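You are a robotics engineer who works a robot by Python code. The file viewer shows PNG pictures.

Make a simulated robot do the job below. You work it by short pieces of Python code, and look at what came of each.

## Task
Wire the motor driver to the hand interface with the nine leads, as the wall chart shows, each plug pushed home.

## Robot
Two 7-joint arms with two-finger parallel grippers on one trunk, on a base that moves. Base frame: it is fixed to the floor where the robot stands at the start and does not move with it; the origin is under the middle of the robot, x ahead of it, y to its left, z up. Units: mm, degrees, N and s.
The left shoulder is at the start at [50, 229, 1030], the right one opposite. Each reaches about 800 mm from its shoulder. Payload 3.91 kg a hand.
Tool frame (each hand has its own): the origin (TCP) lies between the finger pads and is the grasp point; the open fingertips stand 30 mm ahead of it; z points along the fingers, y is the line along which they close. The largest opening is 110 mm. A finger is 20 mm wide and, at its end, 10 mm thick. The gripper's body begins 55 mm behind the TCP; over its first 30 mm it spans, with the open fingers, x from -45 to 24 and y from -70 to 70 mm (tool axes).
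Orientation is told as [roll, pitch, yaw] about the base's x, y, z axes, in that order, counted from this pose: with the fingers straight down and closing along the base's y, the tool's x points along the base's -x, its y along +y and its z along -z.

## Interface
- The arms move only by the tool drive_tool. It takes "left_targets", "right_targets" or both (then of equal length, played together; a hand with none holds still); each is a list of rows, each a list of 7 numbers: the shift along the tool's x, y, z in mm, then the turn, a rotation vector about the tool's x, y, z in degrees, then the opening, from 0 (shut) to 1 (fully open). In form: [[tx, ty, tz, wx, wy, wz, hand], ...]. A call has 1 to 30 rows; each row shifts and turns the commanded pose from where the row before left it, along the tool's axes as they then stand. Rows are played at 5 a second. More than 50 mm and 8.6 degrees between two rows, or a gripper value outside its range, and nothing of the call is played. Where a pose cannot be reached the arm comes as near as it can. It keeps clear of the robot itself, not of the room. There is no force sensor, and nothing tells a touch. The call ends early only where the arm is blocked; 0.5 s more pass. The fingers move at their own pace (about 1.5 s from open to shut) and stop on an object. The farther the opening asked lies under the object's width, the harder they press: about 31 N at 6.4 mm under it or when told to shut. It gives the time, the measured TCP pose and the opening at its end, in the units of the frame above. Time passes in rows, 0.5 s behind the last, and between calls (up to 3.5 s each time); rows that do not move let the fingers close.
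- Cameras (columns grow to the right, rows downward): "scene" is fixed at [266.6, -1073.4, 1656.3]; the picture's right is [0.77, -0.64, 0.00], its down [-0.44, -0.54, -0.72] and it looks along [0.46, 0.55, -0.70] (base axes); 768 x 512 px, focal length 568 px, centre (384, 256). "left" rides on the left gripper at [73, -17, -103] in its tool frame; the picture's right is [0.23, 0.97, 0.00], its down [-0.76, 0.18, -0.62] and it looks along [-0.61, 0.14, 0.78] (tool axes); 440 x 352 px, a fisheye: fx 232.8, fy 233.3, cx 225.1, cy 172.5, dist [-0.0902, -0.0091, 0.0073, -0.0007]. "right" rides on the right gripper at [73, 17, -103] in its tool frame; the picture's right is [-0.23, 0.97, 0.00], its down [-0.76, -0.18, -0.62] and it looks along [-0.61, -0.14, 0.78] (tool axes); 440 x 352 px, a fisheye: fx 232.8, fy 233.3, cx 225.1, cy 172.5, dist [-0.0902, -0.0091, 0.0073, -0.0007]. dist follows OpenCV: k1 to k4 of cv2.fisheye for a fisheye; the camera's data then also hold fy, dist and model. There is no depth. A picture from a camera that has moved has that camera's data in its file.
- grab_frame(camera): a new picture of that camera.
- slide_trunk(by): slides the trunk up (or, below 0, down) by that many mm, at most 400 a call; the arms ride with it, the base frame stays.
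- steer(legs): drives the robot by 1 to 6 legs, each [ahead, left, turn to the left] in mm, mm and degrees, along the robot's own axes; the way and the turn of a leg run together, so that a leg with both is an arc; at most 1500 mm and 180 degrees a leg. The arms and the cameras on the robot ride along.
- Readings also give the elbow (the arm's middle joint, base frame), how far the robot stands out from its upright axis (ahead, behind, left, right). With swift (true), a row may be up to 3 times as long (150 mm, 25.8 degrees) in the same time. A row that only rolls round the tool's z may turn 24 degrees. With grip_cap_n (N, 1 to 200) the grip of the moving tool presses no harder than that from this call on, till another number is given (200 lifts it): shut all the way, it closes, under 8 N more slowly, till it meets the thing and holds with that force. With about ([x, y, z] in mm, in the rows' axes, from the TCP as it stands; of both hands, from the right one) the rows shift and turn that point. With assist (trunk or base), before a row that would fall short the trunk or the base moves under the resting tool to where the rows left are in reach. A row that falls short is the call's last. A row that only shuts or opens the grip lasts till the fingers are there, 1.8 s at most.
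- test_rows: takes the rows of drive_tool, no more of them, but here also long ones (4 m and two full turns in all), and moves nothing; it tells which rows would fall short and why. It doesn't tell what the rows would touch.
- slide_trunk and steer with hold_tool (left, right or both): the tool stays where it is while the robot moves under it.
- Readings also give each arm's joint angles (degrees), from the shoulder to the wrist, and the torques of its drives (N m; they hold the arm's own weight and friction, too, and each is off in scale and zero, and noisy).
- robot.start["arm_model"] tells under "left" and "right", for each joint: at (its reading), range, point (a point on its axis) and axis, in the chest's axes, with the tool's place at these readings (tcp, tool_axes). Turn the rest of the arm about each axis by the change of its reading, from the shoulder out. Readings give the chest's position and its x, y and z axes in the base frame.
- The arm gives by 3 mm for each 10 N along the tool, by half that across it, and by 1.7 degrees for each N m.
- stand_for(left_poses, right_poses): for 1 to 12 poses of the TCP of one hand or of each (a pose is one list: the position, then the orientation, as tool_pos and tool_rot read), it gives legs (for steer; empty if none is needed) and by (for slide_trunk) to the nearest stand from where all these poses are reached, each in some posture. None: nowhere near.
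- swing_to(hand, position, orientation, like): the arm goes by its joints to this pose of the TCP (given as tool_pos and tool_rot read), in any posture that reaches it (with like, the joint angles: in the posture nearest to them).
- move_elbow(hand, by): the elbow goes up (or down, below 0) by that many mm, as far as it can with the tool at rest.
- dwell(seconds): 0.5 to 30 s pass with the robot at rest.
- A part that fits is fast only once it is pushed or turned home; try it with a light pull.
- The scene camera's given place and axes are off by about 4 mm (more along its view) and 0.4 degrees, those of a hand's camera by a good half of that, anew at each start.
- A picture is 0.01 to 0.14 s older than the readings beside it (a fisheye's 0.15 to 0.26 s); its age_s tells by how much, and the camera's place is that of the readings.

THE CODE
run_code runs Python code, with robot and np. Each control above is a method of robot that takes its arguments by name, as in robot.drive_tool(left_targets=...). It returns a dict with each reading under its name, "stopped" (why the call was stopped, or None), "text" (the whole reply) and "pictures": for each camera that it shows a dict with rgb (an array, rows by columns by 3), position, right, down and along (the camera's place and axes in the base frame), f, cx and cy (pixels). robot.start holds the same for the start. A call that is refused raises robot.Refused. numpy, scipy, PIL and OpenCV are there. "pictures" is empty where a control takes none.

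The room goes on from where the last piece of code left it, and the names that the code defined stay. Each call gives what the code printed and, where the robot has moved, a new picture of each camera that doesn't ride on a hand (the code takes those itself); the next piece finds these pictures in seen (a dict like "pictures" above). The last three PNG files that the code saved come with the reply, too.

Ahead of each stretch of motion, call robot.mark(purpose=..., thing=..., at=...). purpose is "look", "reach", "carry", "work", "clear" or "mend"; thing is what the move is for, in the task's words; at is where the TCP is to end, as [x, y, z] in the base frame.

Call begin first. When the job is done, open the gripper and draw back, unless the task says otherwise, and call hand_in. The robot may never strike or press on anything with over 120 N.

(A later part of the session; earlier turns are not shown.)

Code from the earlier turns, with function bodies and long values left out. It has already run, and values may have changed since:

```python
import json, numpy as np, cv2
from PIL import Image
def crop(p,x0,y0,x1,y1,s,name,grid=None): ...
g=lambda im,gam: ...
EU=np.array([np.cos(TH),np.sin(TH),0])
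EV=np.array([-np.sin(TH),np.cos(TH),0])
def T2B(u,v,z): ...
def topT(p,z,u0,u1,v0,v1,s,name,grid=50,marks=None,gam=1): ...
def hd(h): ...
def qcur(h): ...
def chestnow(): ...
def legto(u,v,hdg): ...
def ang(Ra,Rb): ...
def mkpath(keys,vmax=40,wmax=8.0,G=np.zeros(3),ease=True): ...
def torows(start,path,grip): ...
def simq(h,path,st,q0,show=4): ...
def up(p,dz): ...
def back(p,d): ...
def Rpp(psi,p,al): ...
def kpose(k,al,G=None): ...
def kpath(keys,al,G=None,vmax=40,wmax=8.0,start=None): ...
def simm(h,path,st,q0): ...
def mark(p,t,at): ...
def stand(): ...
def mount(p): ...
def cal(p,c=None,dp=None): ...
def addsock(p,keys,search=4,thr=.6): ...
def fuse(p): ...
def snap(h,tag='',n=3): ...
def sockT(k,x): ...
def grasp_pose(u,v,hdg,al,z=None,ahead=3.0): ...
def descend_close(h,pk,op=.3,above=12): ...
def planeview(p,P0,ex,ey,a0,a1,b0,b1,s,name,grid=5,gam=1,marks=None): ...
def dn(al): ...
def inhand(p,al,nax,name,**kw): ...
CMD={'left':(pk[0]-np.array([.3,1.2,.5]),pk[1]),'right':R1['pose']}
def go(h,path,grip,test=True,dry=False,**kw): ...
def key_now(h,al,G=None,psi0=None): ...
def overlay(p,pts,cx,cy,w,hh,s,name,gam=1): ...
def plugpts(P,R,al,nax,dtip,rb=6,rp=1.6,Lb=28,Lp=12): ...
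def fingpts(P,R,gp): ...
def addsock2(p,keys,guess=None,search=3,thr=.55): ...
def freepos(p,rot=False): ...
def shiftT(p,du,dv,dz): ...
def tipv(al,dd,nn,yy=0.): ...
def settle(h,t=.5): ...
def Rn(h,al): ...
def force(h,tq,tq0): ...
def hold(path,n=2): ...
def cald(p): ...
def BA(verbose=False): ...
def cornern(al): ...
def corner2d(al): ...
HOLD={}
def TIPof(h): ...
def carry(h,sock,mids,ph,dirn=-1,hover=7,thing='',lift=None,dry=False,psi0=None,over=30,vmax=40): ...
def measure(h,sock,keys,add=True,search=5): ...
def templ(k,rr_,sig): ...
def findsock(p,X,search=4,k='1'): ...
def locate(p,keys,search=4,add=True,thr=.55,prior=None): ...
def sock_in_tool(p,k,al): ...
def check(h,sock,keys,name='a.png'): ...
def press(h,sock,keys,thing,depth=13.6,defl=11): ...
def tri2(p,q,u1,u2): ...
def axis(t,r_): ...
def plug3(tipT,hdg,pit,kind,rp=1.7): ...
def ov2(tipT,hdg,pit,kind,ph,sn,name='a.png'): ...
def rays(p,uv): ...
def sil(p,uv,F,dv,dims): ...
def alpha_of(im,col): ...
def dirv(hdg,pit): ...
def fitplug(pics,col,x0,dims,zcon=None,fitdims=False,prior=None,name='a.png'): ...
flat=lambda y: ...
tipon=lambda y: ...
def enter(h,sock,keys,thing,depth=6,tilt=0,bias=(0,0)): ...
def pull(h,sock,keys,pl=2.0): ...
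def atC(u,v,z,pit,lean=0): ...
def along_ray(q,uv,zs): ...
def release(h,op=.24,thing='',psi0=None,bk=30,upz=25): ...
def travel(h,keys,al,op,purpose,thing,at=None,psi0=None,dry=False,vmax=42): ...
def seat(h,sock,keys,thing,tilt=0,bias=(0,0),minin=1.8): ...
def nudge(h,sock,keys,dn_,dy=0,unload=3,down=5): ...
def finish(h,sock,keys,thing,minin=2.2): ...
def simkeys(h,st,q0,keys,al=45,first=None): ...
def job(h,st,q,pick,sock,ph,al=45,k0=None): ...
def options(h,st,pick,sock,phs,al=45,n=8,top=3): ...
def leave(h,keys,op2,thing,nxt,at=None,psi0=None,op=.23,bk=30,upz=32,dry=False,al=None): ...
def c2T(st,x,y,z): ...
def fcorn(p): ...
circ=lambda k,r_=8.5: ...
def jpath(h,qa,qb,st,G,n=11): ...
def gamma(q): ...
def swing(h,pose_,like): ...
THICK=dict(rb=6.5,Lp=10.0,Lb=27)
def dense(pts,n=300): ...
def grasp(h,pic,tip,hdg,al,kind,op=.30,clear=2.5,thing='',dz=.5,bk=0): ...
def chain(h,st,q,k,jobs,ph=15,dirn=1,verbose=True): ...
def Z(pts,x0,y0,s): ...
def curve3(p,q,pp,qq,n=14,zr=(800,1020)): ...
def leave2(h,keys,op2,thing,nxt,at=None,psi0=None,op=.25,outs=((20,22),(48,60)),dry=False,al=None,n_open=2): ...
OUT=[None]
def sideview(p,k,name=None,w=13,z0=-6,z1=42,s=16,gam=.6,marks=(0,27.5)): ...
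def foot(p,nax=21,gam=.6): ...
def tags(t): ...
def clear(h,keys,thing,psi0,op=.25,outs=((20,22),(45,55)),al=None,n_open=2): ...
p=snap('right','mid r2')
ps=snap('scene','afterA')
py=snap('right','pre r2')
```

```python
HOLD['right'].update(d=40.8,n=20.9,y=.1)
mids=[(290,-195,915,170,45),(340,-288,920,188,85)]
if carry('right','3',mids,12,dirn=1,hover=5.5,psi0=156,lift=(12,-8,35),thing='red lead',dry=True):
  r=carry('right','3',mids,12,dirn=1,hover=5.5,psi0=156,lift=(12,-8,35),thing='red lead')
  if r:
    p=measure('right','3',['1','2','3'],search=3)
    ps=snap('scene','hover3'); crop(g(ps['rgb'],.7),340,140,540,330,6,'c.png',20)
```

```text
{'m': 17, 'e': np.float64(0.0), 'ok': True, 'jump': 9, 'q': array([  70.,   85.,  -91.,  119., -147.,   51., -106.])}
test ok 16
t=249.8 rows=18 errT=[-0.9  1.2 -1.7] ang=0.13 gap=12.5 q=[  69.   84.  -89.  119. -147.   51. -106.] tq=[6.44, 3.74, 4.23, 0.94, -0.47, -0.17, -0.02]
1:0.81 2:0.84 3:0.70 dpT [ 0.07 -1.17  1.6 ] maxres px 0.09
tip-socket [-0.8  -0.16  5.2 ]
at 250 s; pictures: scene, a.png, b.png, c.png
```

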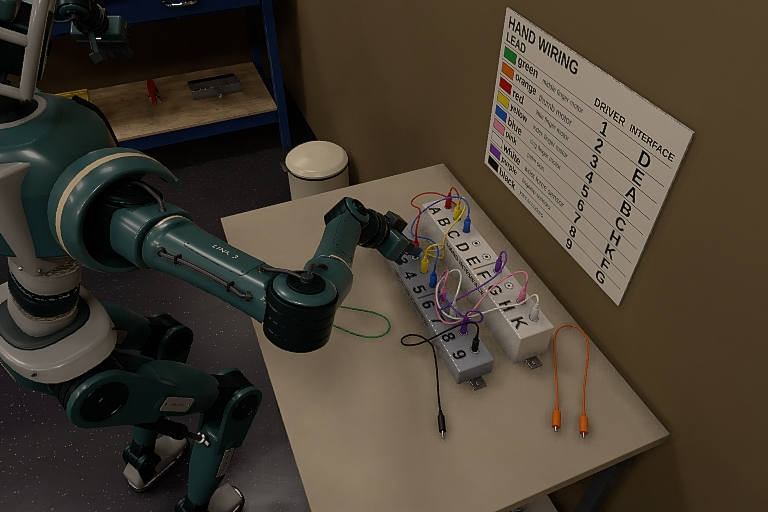

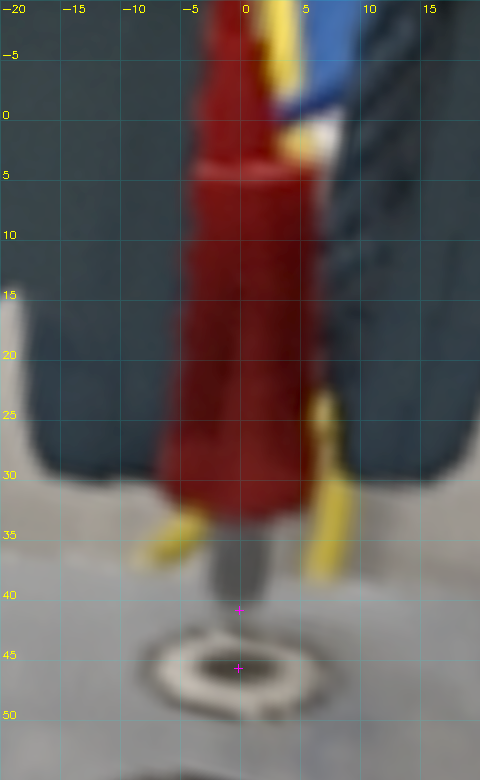

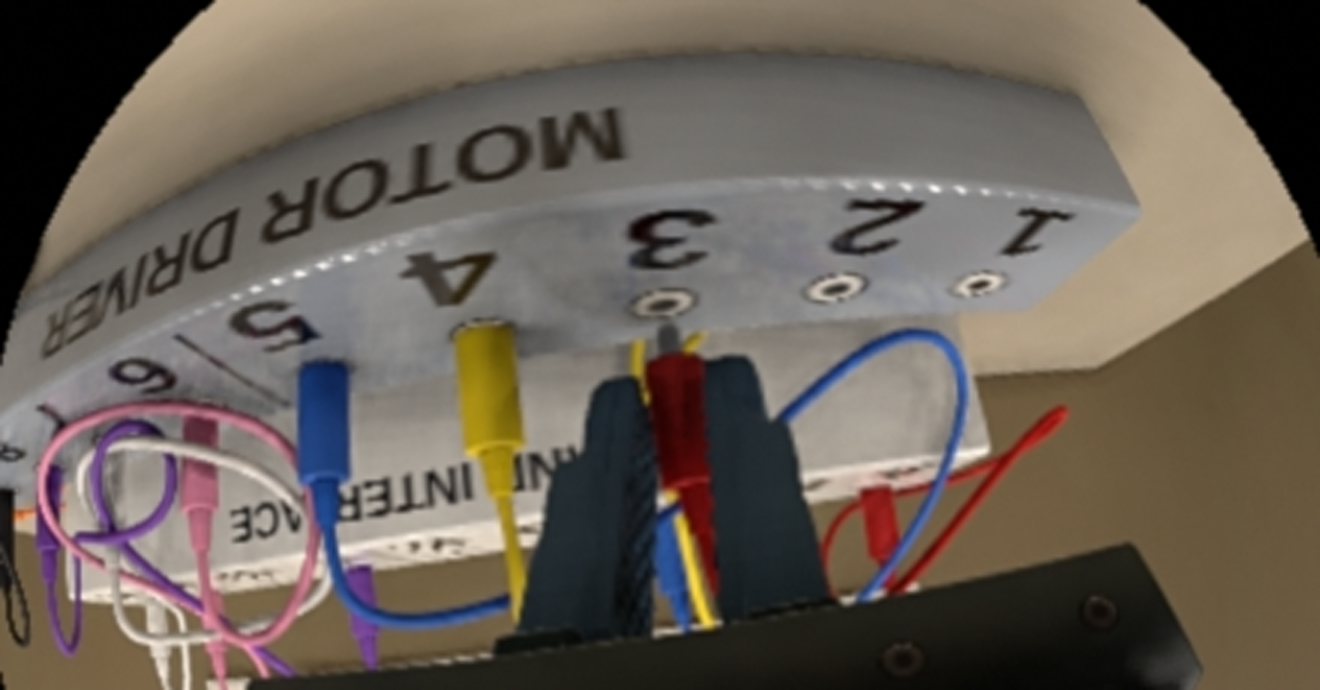

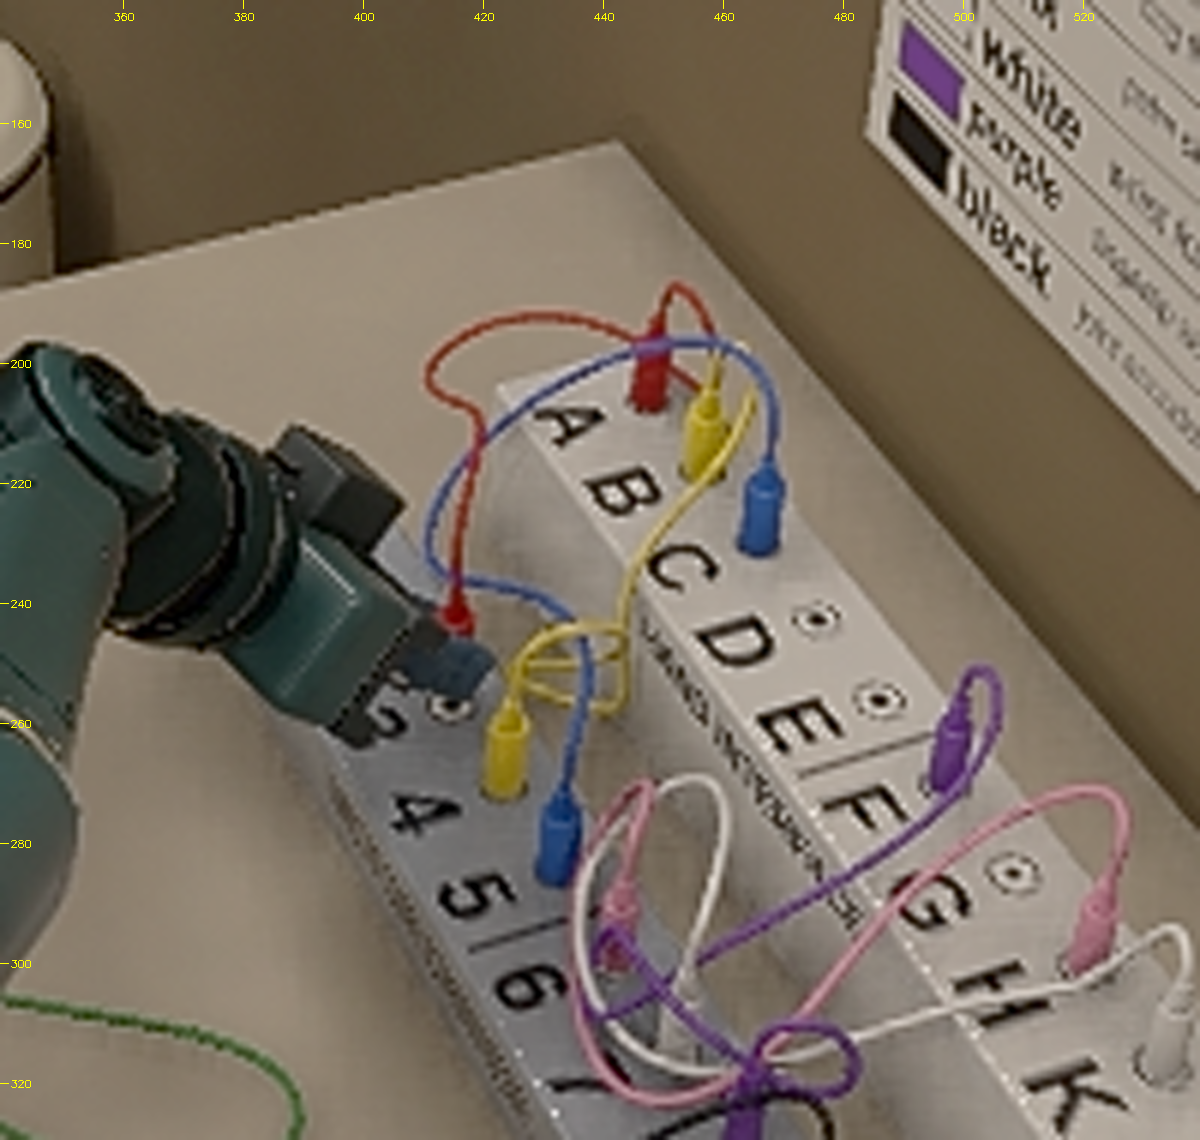

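```python
HOLD['right'].update(d=40.8,y=.05)
ok=seat('right','3',['1','2'],'red lead',bias=(-.3,0)); print(ok)
p=HOLD['right']['last']; Image.fromarray(np.hstack([sideview(p,'3'),sideview(p,'4'),sideview(p,'5')])).save('c.png')
```

```text
t=251.1 rows=6 errT=[-2.   0.9  1.9] ang=0.42 gap=12.5 q=[  68.   84.  -90.  118. -149.   51. -105.] tq=[5.11, 2.79, 3.19, 1.13, -0.06, -0.78, 0.04]
1:0.78 2:0.81 dpT [ 1.09 -0.82  0.27] maxres px 0.05
tip-socket [ 0.03 -0.21 -2.82] deflT [ 0.1 -0.2  2.1] F [-3.4 -1.8  4.8] chest [-6.  1.] sock(d,n,y) [37.98 20.93  0.25]
t=252.4 rows=6 errT=[-1.2 -0.4 10.8] ang=1.50 gap=12.5 q=[  66.   83.  -90.  118. -153.   50. -102.] tq=[-0.22, 0.54, -0.61, 0.54, 1.45, -0.82, -0.01]
1:0.67 2:0.70 dpT [ 0.26  0.   -0.16] maxres px 0.02
tip-socket [  0.75   0.31 -10.  ] deflT [ 0.   0.3 10.4] F [-6.3 -2.8 17.8] chest [-25.   8.] sock(d,n,y) [30.78 20.35 -0.12]
t=253.3 rows=4 errT=[ 0.3 -0.4 -0.8] ang=0.14 gap=12.5 q=[  67.   84.  -90.  118. -150.   50. -104.] tq=[6.34, 2.7, 4.27, 1.34, -0.5, -0.91, 0.02]
1:0.75 2:0.79 dpT [-0.17  0.38 -0.5 ] maxres px 0.1
tip-socket [  1.05   0.36 -10.08] deflT [ 1.2  0.4 -1.6] F [-3.8 -1.9  2.1] chest [-2. -2.] sock(d,n,y) [30.72 19.81 -0.09]
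moved out by -0.08
True
at 253 s; pictures: scene, a.png, b.png, c.png
```

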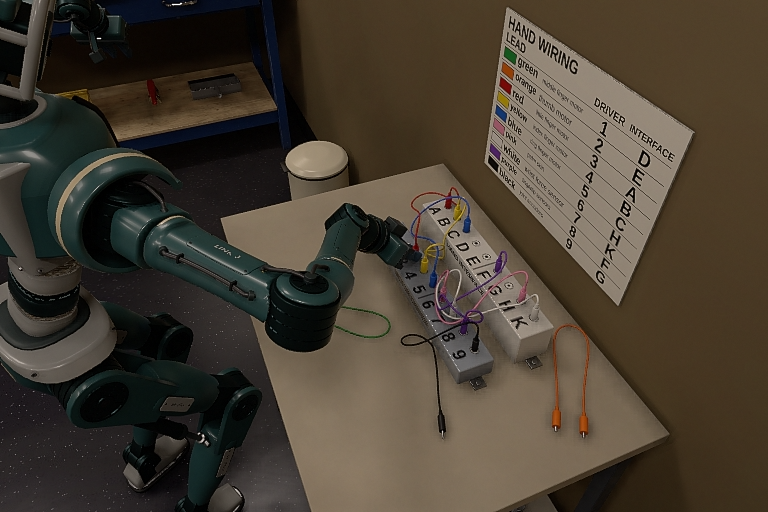

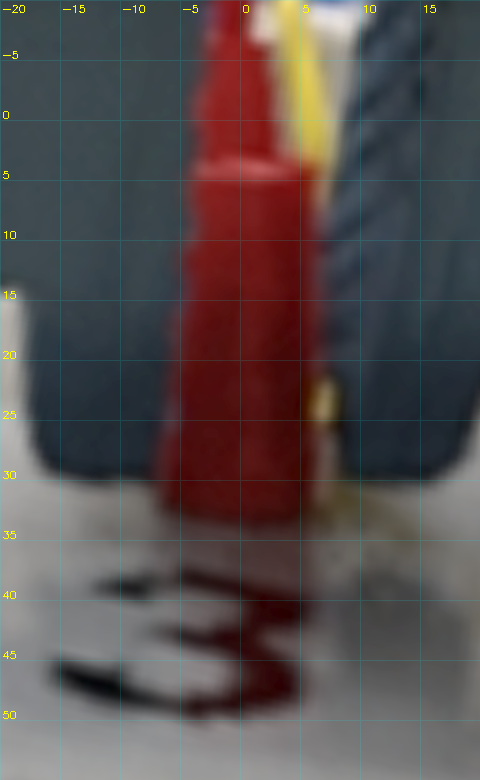

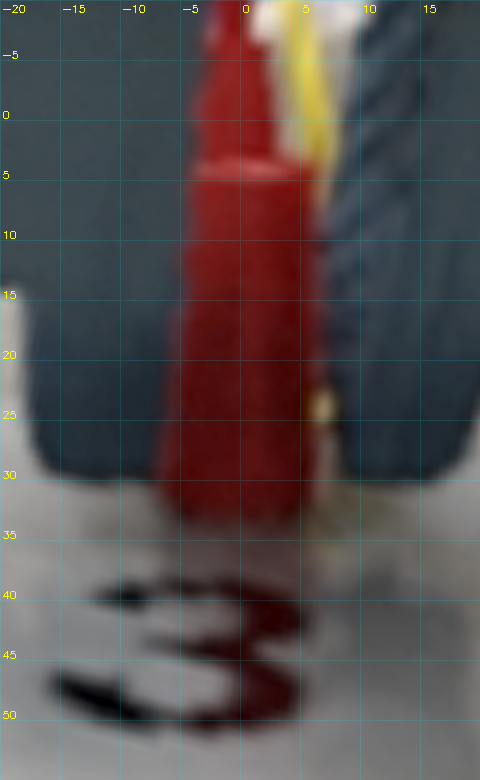

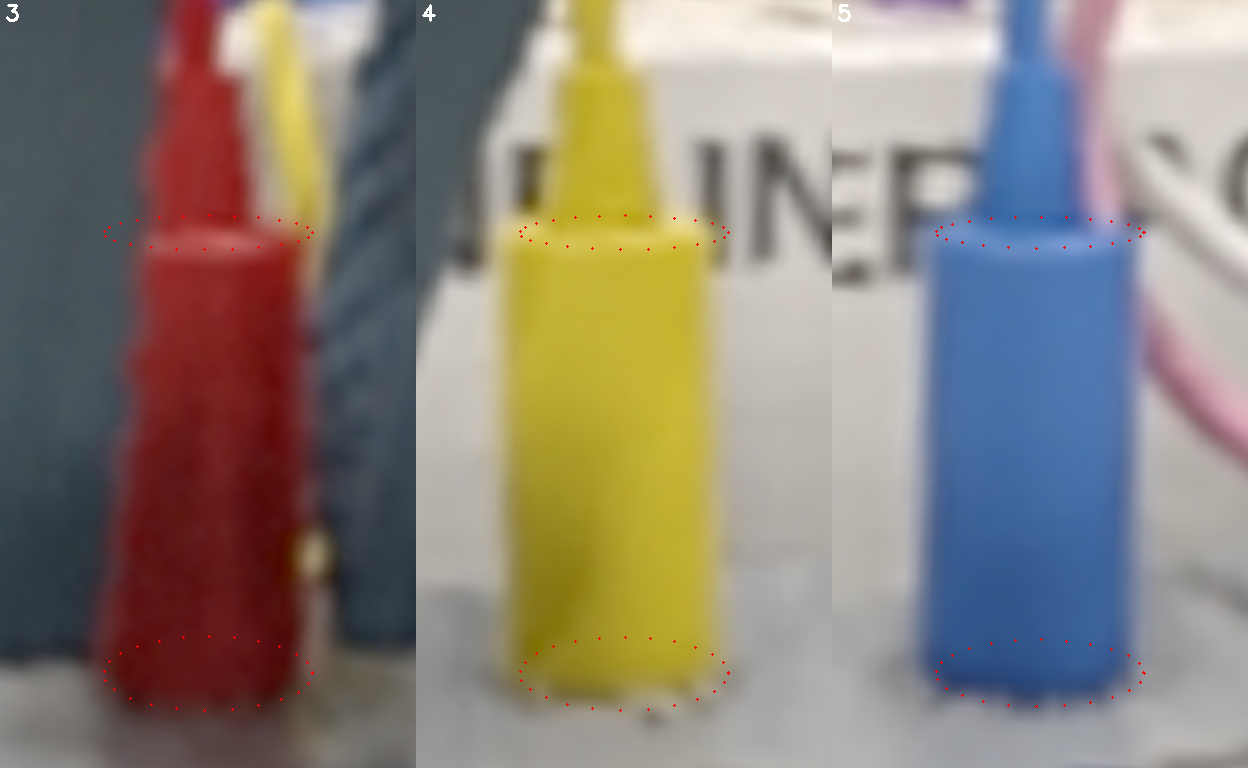

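```python
ks=[(215,-312,945,166,48),(92,-293,885,137,3),(83,-285,851,135,0)]
if leave2('right',ks,.28,'red lead','green lead',psi0=192,outs=((20,22),(42,48)),dry=True):
    r=leave2('right',ks,.28,'red lead','green lead',at=T2B(83,-285,820),psi0=192,outs=((20,22),(42,48)))
    py=snap('right','pre g1'); topT(cal(py),806.5,50,115,-320,-255,13,'a.png',5); crop(g(OUT[0]['rgb'],.8),0,0,440,260,3,'b.png',20)
    ps=snap('scene','pre g1'); crop(g(ps['rgb'],.7),340,140,540,330,6,'c.png',20)
```

```text
[ 341. -331.  858.  192.   90.] {'m': 10, 'e': np.float64(0.0), 'ok': True, 'jump': 10, 'q': array([ 60.,  88., -83., 118., -54.,  66., -95.])}
test ok 17
t=255.9 rows=9 errT=[-0.2 -0.5  0.2] ang=0.37 gap=27.9 q=[  80.   79.  -75.  124. -102.   93. -102.] tq=[6.07, 1.96, 3.88, 0.11, -0.35, -0.21, -0.02]
t=258.3 rows=12 errT=[-0.8 -1.1 -1.1] ang=0.31 gap=31.4 q=[ 60.  88. -83. 117. -54.  66. -95.] tq=[4.68, 5.27, 3.71, 1.07, 0.56, 0.09, 0.02]
at 258 s; pictures: scene, a.png, b.png, c.png
```

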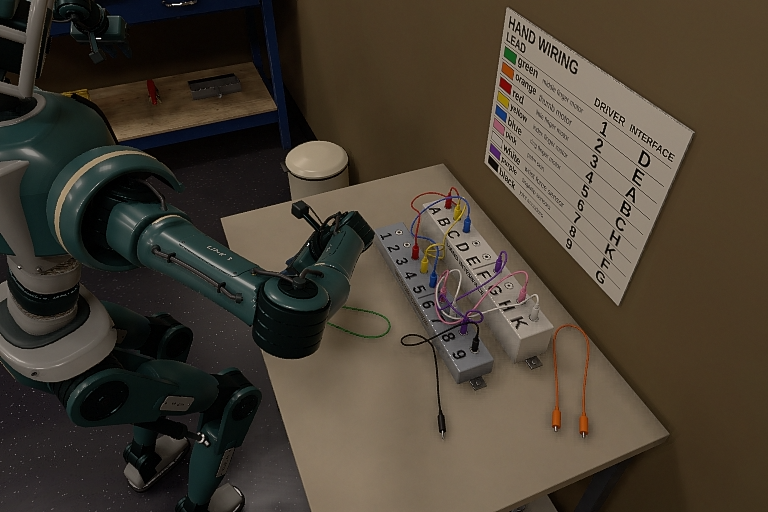

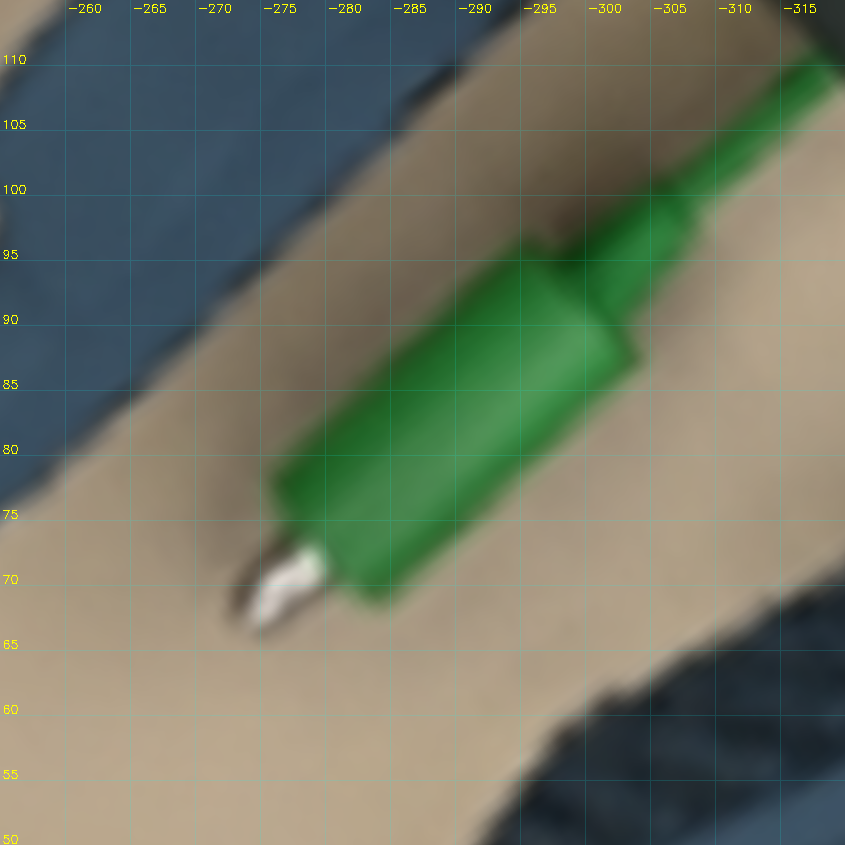

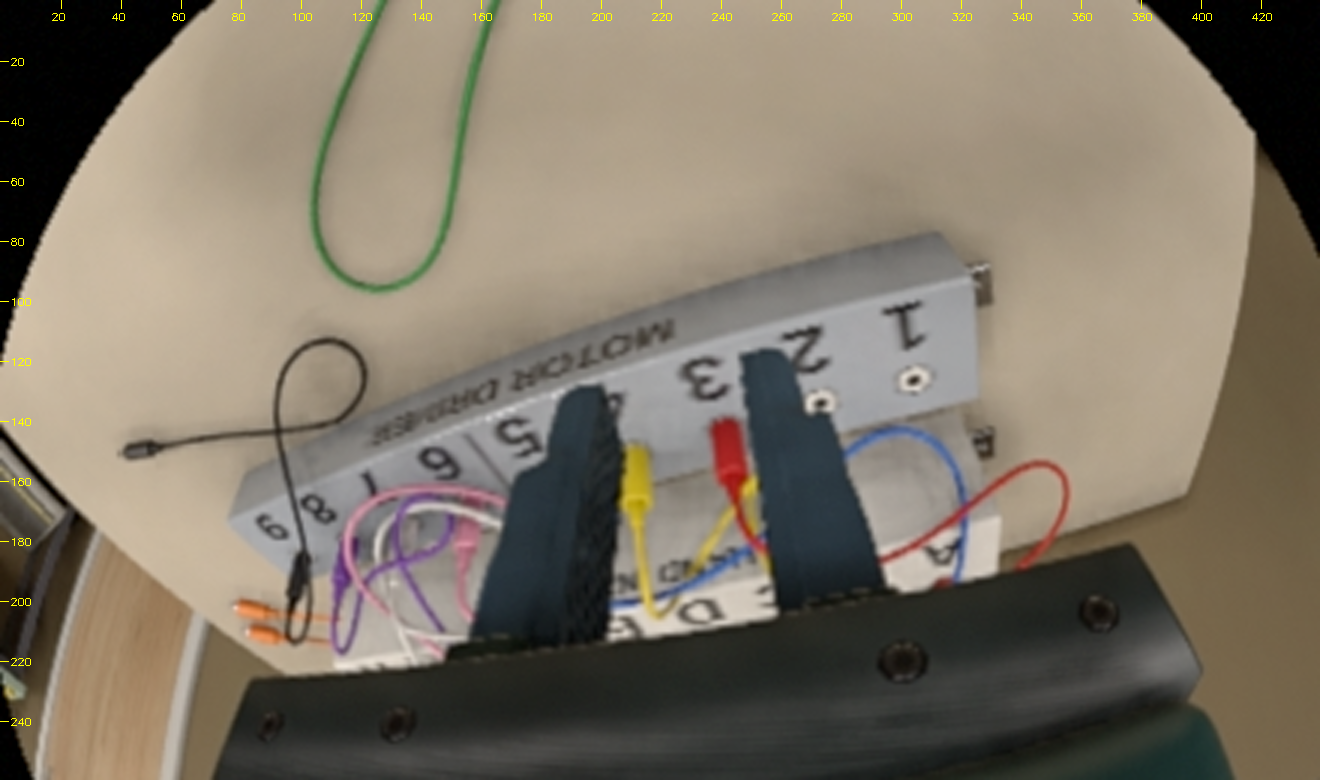

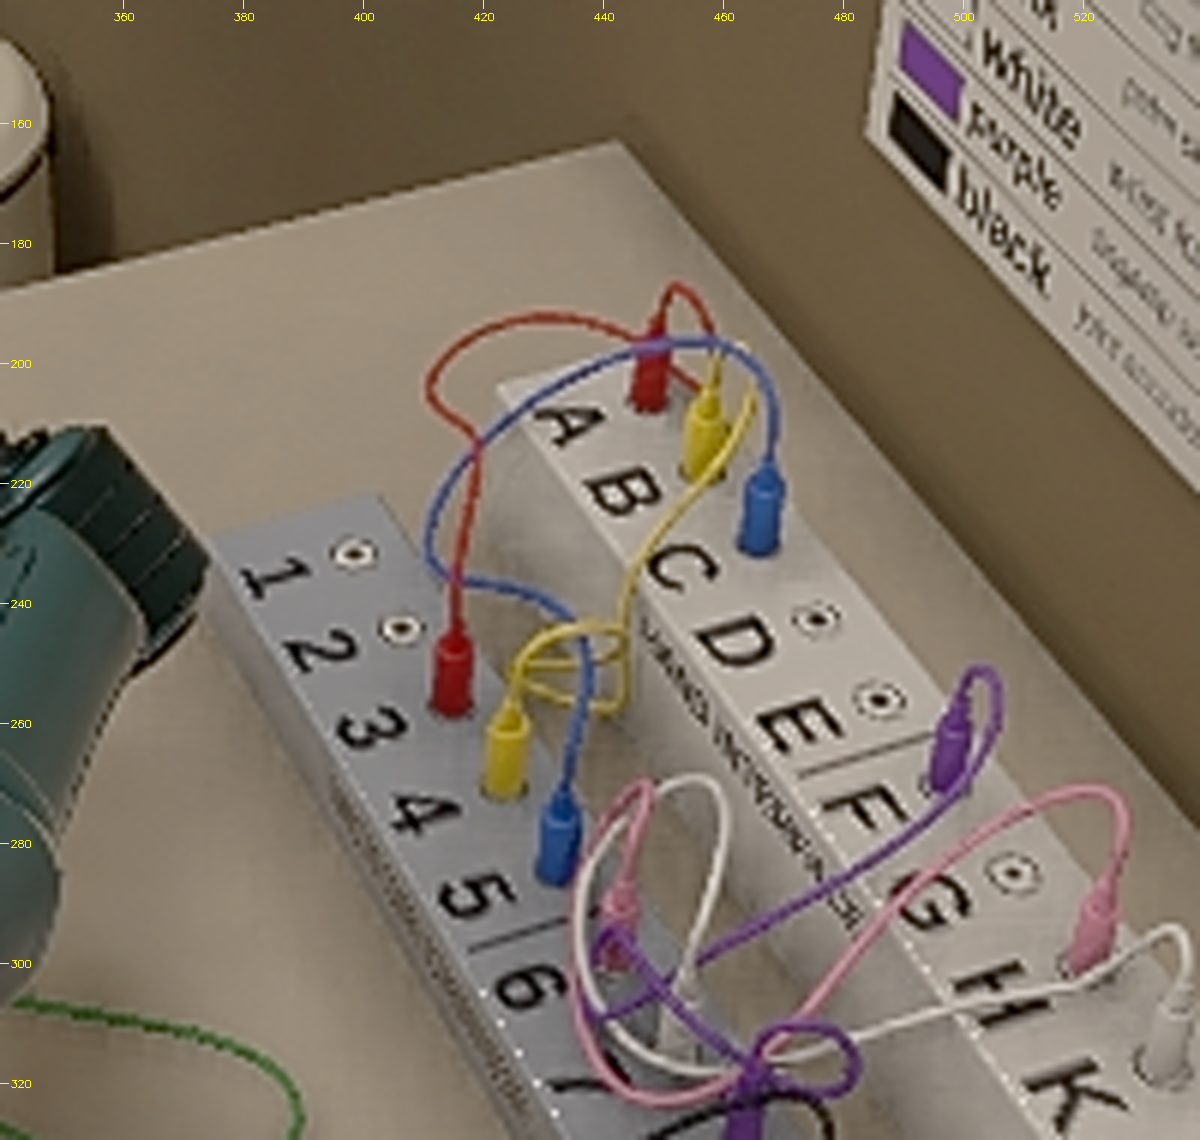

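```python
r=grasp('right',py,(66.5,-273.3),133.5,45,THICK,op=.285,thing='green lead',dz=.6)
```

```text
t=260.4 rows=7 errT=[-0.4 -2.1 -1. ] ang=0.23 gap=12.2 q=[  55.   86.  -86.  113.  -54.   61. -101.] tq=[4.54, 6.53, 3.13, 1.22, 0.45, 0.18, -0.03]
corner z 800.36 chest [-0.0001, 0.0001, 1.0] n 21.845269265848124 d 40.7842712474619
at 260 s; pictures: scene, a.png, b.png
```

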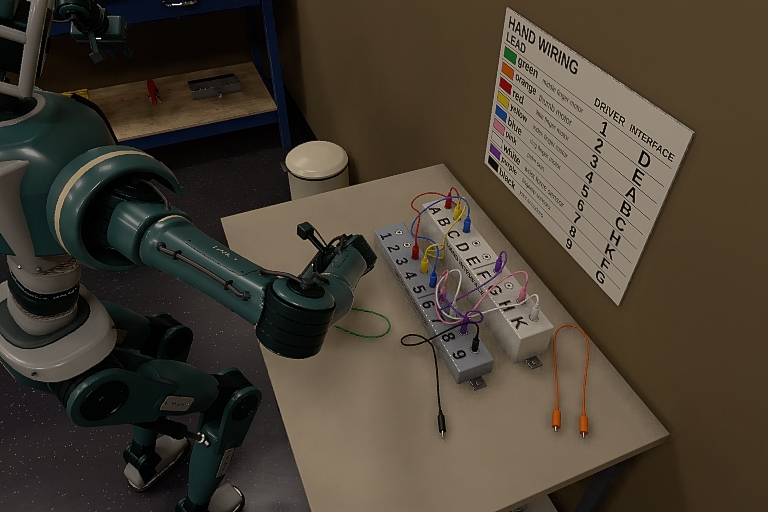

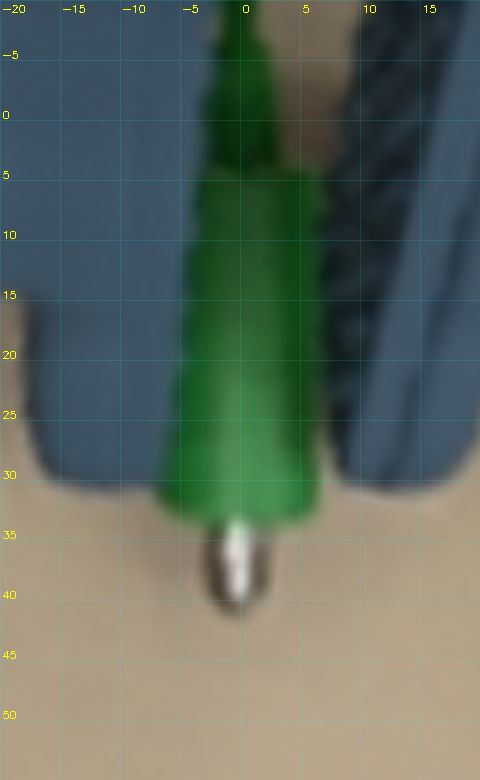

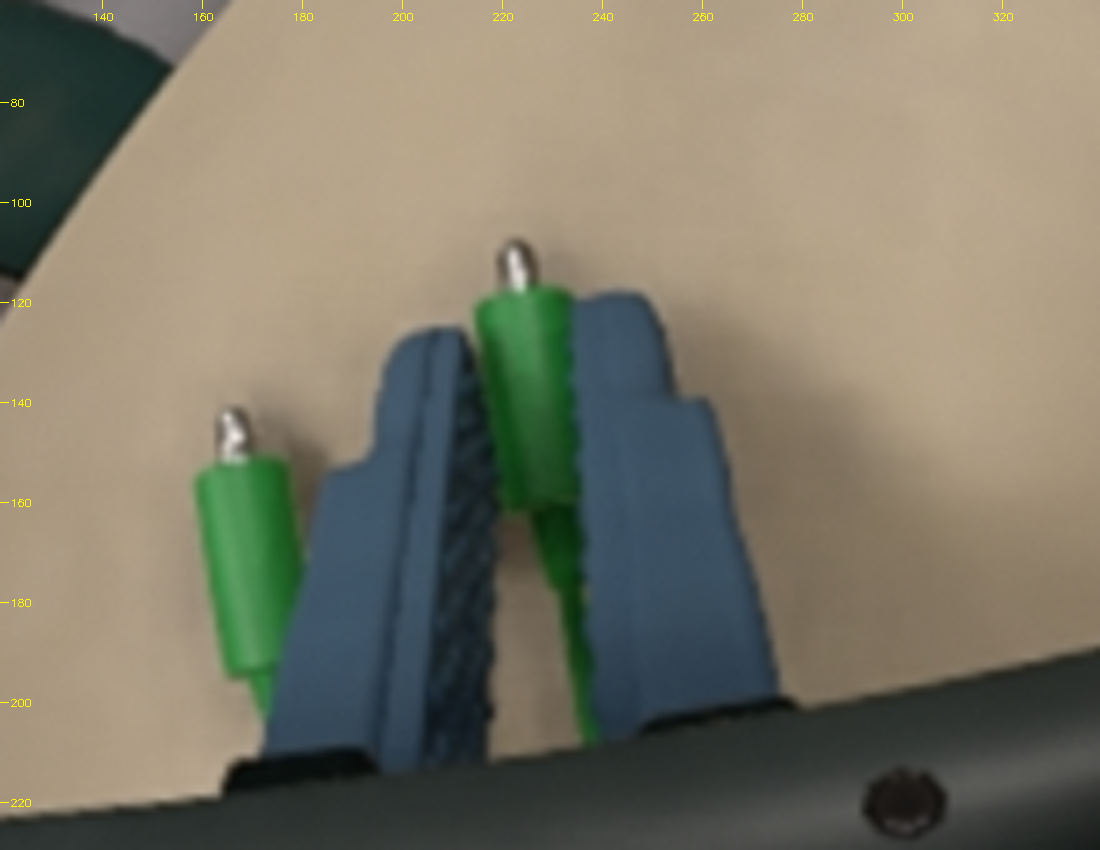

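```python
HOLD['right'].update(d=40.9,n=21.0,y=.4)
mids=[(190,-232,885,155,38),(300,-228,885,183,82)]
if carry('right','1',mids,8,dirn=1,hover=5.5,over=24,psi0=134,lift=(8,4,35),thing='green lead',dry=True):
  r=carry('right','1',mids,8,dirn=1,hover=5.5,over=24,psi0=134,lift=(8,4,35),thing='green lead')
  if r:
    p=measure('right','1',['1','2'],search=3)
    ps=snap('scene','hover1'); crop(g(ps['rgb'],.7),270,160,520,360,5,'c.png',20)
```

```text
{'m': 15, 'e': np.float64(0.0), 'ok': True, 'jump': 9, 'q': array([  77.,   68.,  -96.,  116., -149.,   66.,  -94.])}
test ok 16
t=264.1 rows=18 errT=[0.1 0.1 1.2] ang=0.57 gap=12.2 q=[  70.   68.  -89.  116. -150.   67.  -97.] tq=[8.53, 3.02, 4.31, 1.01, -0.59, 0.03, -0.05]
1:0.80 2:0.83 dpT [-0.12 -0.1   0.97] maxres px 0.06
tip-socket [-0.47  0.97  7.2 ]
at 264 s; pictures: scene, a.png, b.png, c.png
```

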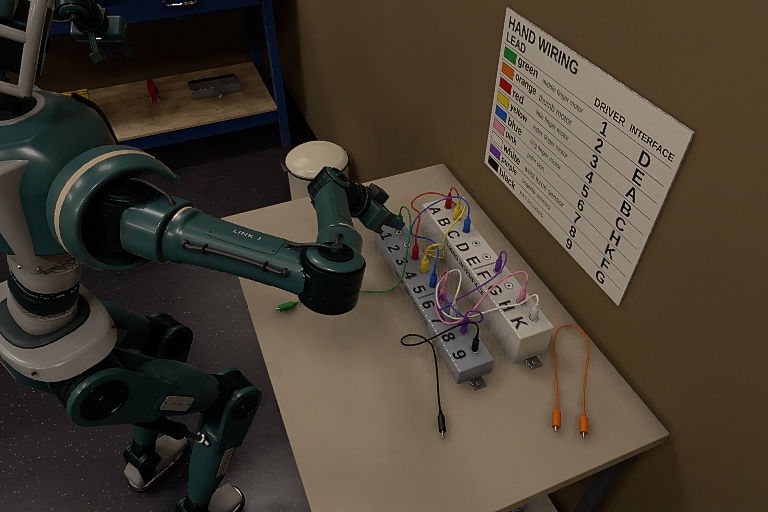

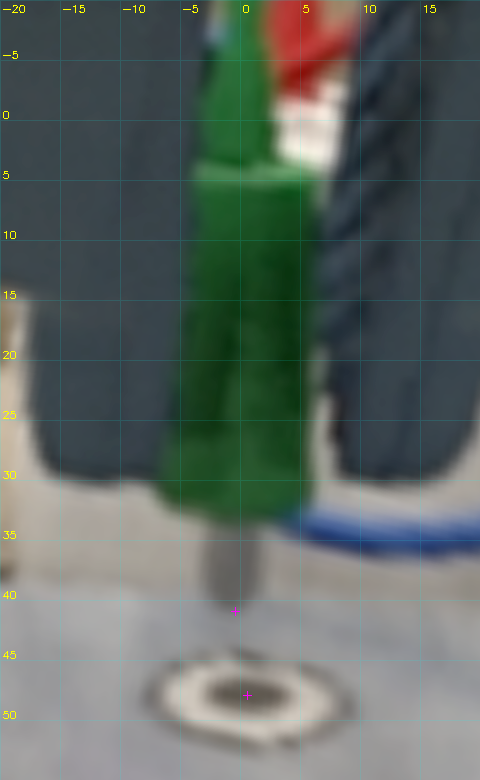

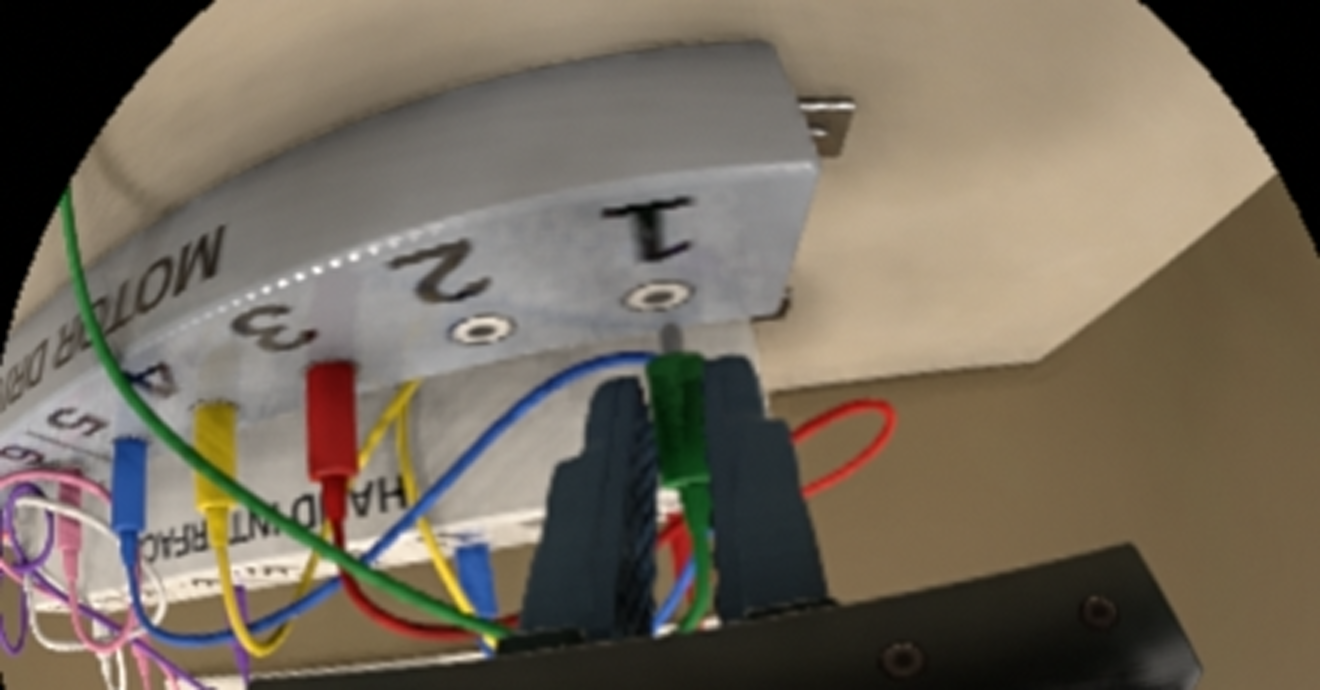

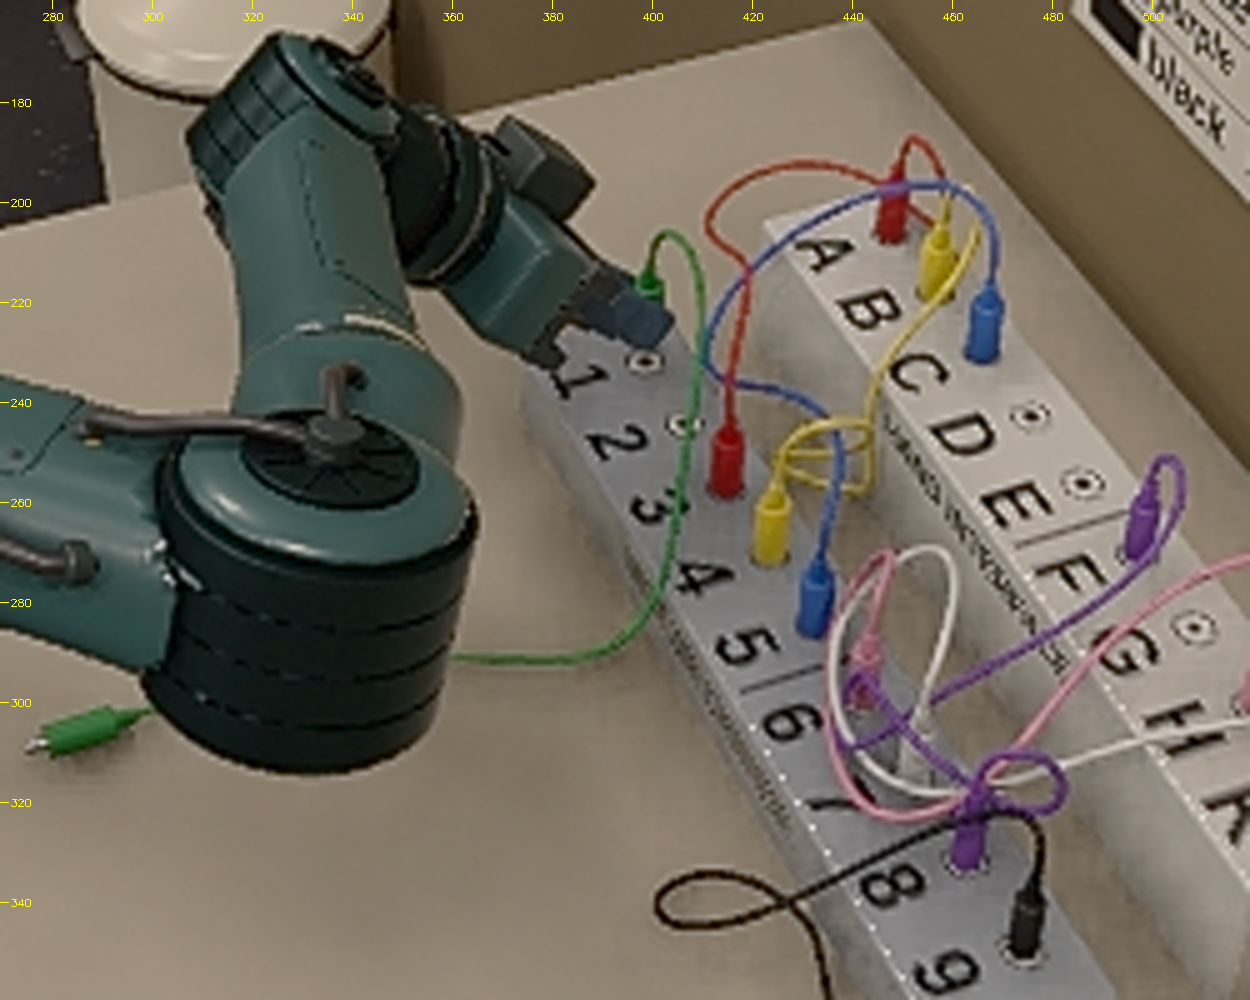

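```python
HOLD['right'].update(d=40.9,y=.7)
ok=seat('right','1',['2'],'green lead',bias=(-.3,0)); print(ok)
p=HOLD['right']['last']; Image.fromarray(np.hstack([sideview(p,'1'),sideview(p,'3'),sideview(p,'4')])).save('c.png')
```

```text
t=265.4 rows=6 errT=[-0.6  0.7  3.2] ang=0.41 gap=12.2 q=[  69.   68.  -89.  116. -152.   66.  -95.] tq=[5.66, 2.26, 2.67, 0.84, 0.07, -0.23, 0.05]
2:0.79 dpT [ 0.09 -0.09  0.29] maxres px 0.0
tip-socket [-0.2  -0.22 -3.6 ] deflT [-0.1 -0.2  1.3] F [-1.7 -0.9  5.8] chest [-7.  2.] sock(d,n,y) [37.3  21.25  0.89]
t=266.7 rows=6 errT=[-1.8  1.4 13. ] ang=1.75 gap=12.2 q=[  68.   67.  -90.  115. -155.   66.  -93.] tq=[-0.03, 0.8, -1.24, -0.02, 2.22, -0.86, 0.09]
2:0.79 dpT [-0.08 -0.43  0.07] maxres px 0.01
tip-socket [-0.05 -0.03 -9.58] deflT [-1.1  0.2 10.6] F [-4.8 -2.9 20.2] chest [-28.   8.] sock(d,n,y) [31.33 21.37  0.68]
t=267.6 rows=4 errT=[-1.4  1.   0.1] ang=0.43 gap=12.2 q=[  68.   67.  -89.  115. -153.   66.  -95.] tq=[6.99, 3.2, 3.41, 0.24, -0.31, -0.05, 0.03]
2:0.78 dpT [-0.05 -0.08 -0.09] maxres px 0.0
tip-socket [-0.54 -0.   -9.41] deflT [-0.4  0.2 -1.2] F [-2.3  0.5  4.1] chest [-5.  2.] sock(d,n,y) [31.49 21.59  0.6 ]
moved out by 0.17
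True
at 268 s; pictures: scene, a.png, b.png, c.png
```

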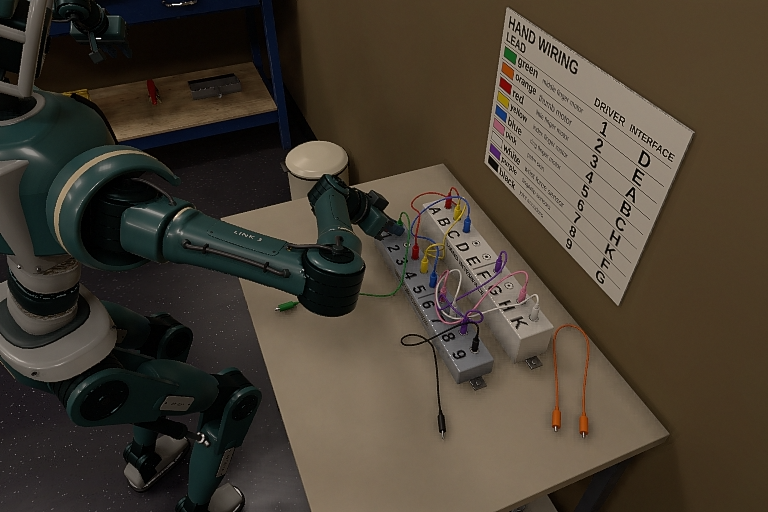

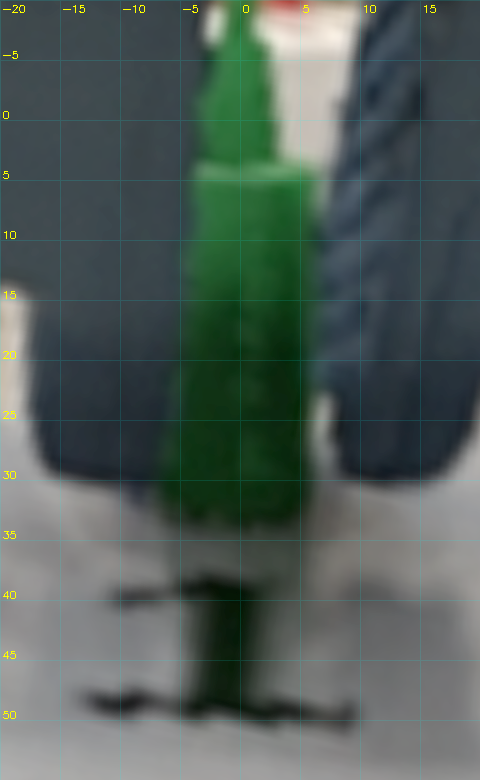

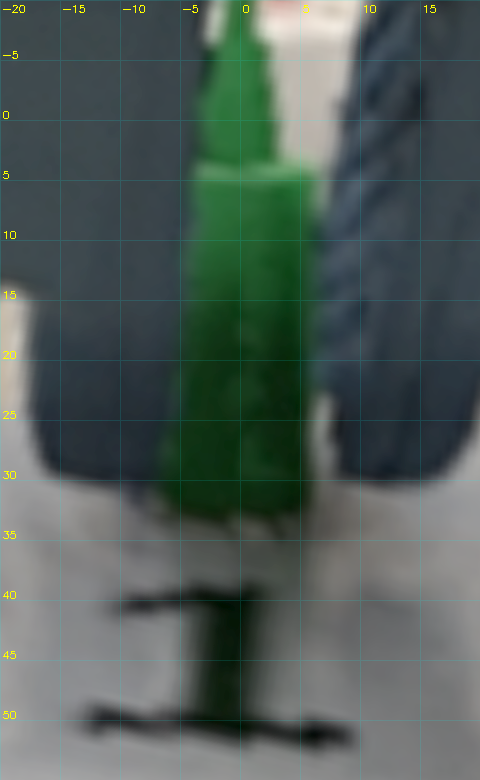

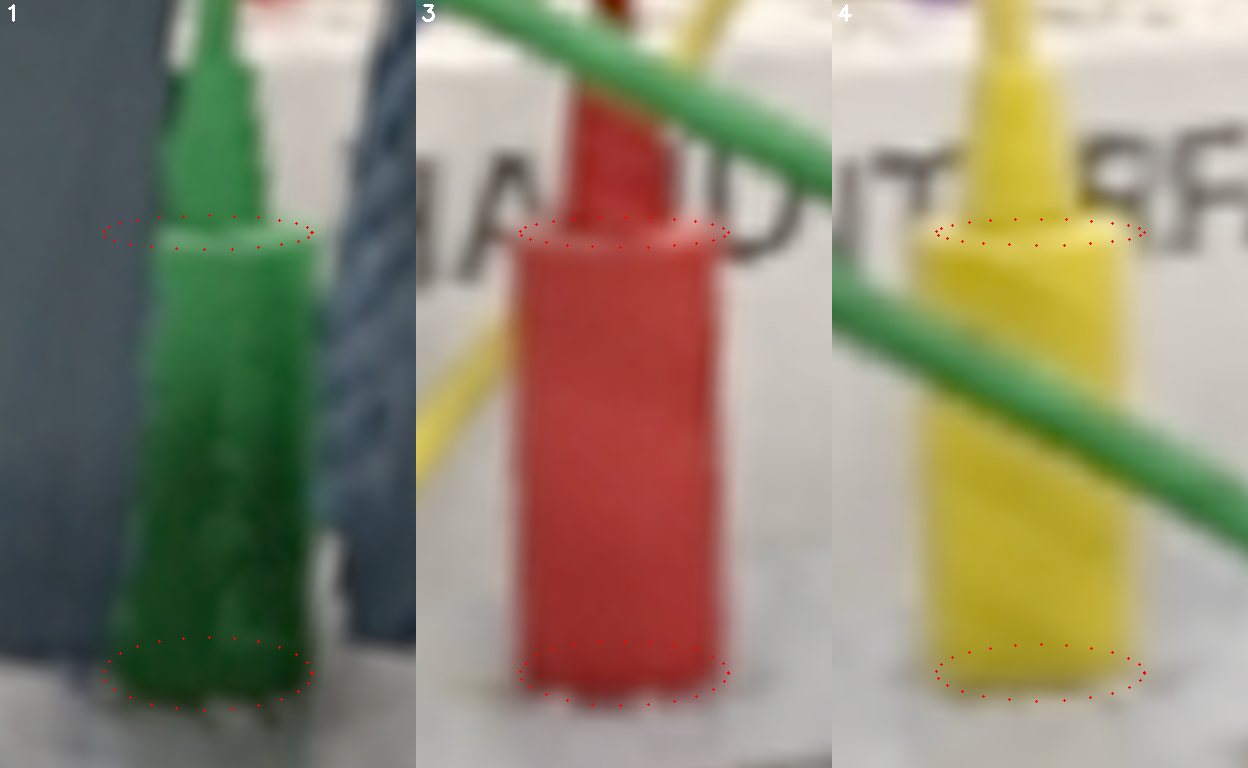

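```python
ps=snap('scene','in1'); topT(cal(ps),806.5,20,120,-380,-280,7,'a.png',10,gam=.75)
ks=[(200,-280,945,178,48),(72,-326,885,168,3),(62,-326,851,168,0)]
leave2('right',ks,.28,'green lead','green lead',psi0=188,outs=((20,22),(42,48)),dry=True)
```

```text
[ 341. -249.  857.  188.   90.] {'m': 12, 'e': np.float64(0.0), 'ok': True, 'jump': 12, 'q': array([  67.,   81.,  -89.,  113.,  -59.,   88., -114.])}
test ok 15
at 268 s; pictures: scene, a.png
```

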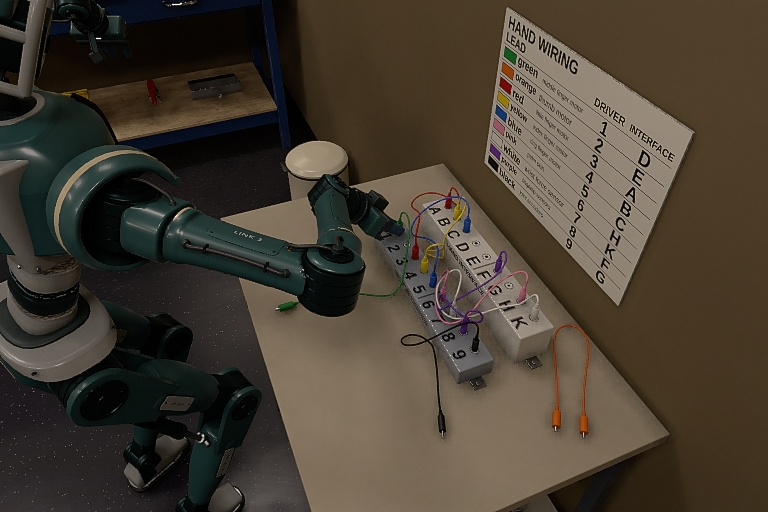

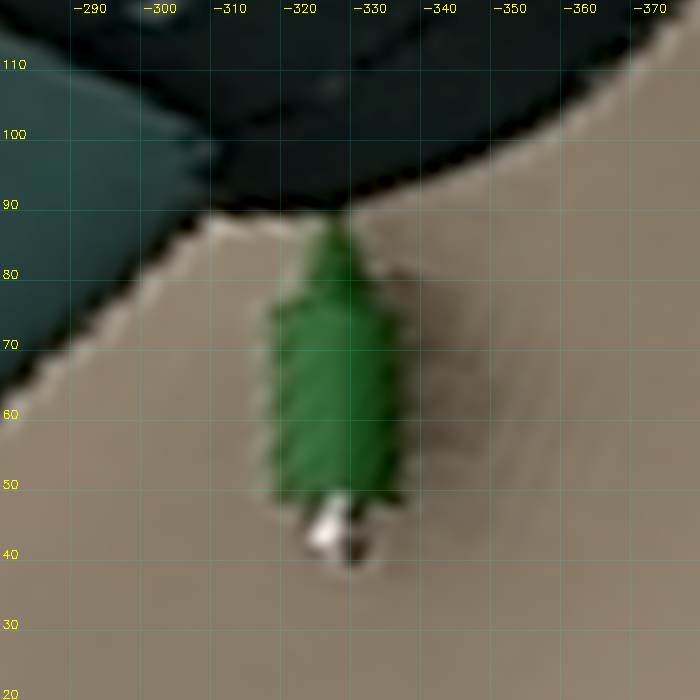

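```python
ks=[(200,-282,945,184,48),(72,-327,885,180,3),(62,-328,851,180,0)]
if leave2('right',ks,.28,'green lead','green lead',psi0=188,outs=((20,22),(42,48)),dry=True):
    r=leave2('right',ks,.28,'green lead','green lead',at=T2B(62,-328,820),psi0=188,outs=((20,22),(42,48)))
    py=snap('right','pre g2'); topT(cal(py),806.5,30,95,-360,-295,13,'a.png',5); crop(g(OUT[0]['rgb'],.8),0,0,440,260,3,'b.png',20)
    ps=snap('scene','pre g2'); crop(g(ps['rgb'],.7),340,140,540,330,6,'c.png',20)
```

```text
[ 341. -249.  857.  188.   90.] {'m': 12, 'e': np.float64(0.0), 'ok': True, 'jump': 13, 'q': array([  71.,   76.,  -92.,  112.,  -62.,   94., -119.])}
test ok 15
t=269.9 rows=8 errT=[-1.9 -2.2  0.3] ang=0.20 gap=27.3 q=[  86.   74.  -82.  127. -105.   90. -106.] tq=[6.56, 0.47, 3.72, 0.31, -0.34, -0.09, 0.01]
t=272.3 rows=11 errT=[ 0.1 -1.4 -0.9] ang=0.24 gap=31.4 q=[  67.   76.  -87.  112.  -63.   95. -118.] tq=[6.84, 3.78, 3.62, 1.18, 0.58, 0.4, 0.0]
at 272 s; pictures: scene, a.png, b.png, c.png
```

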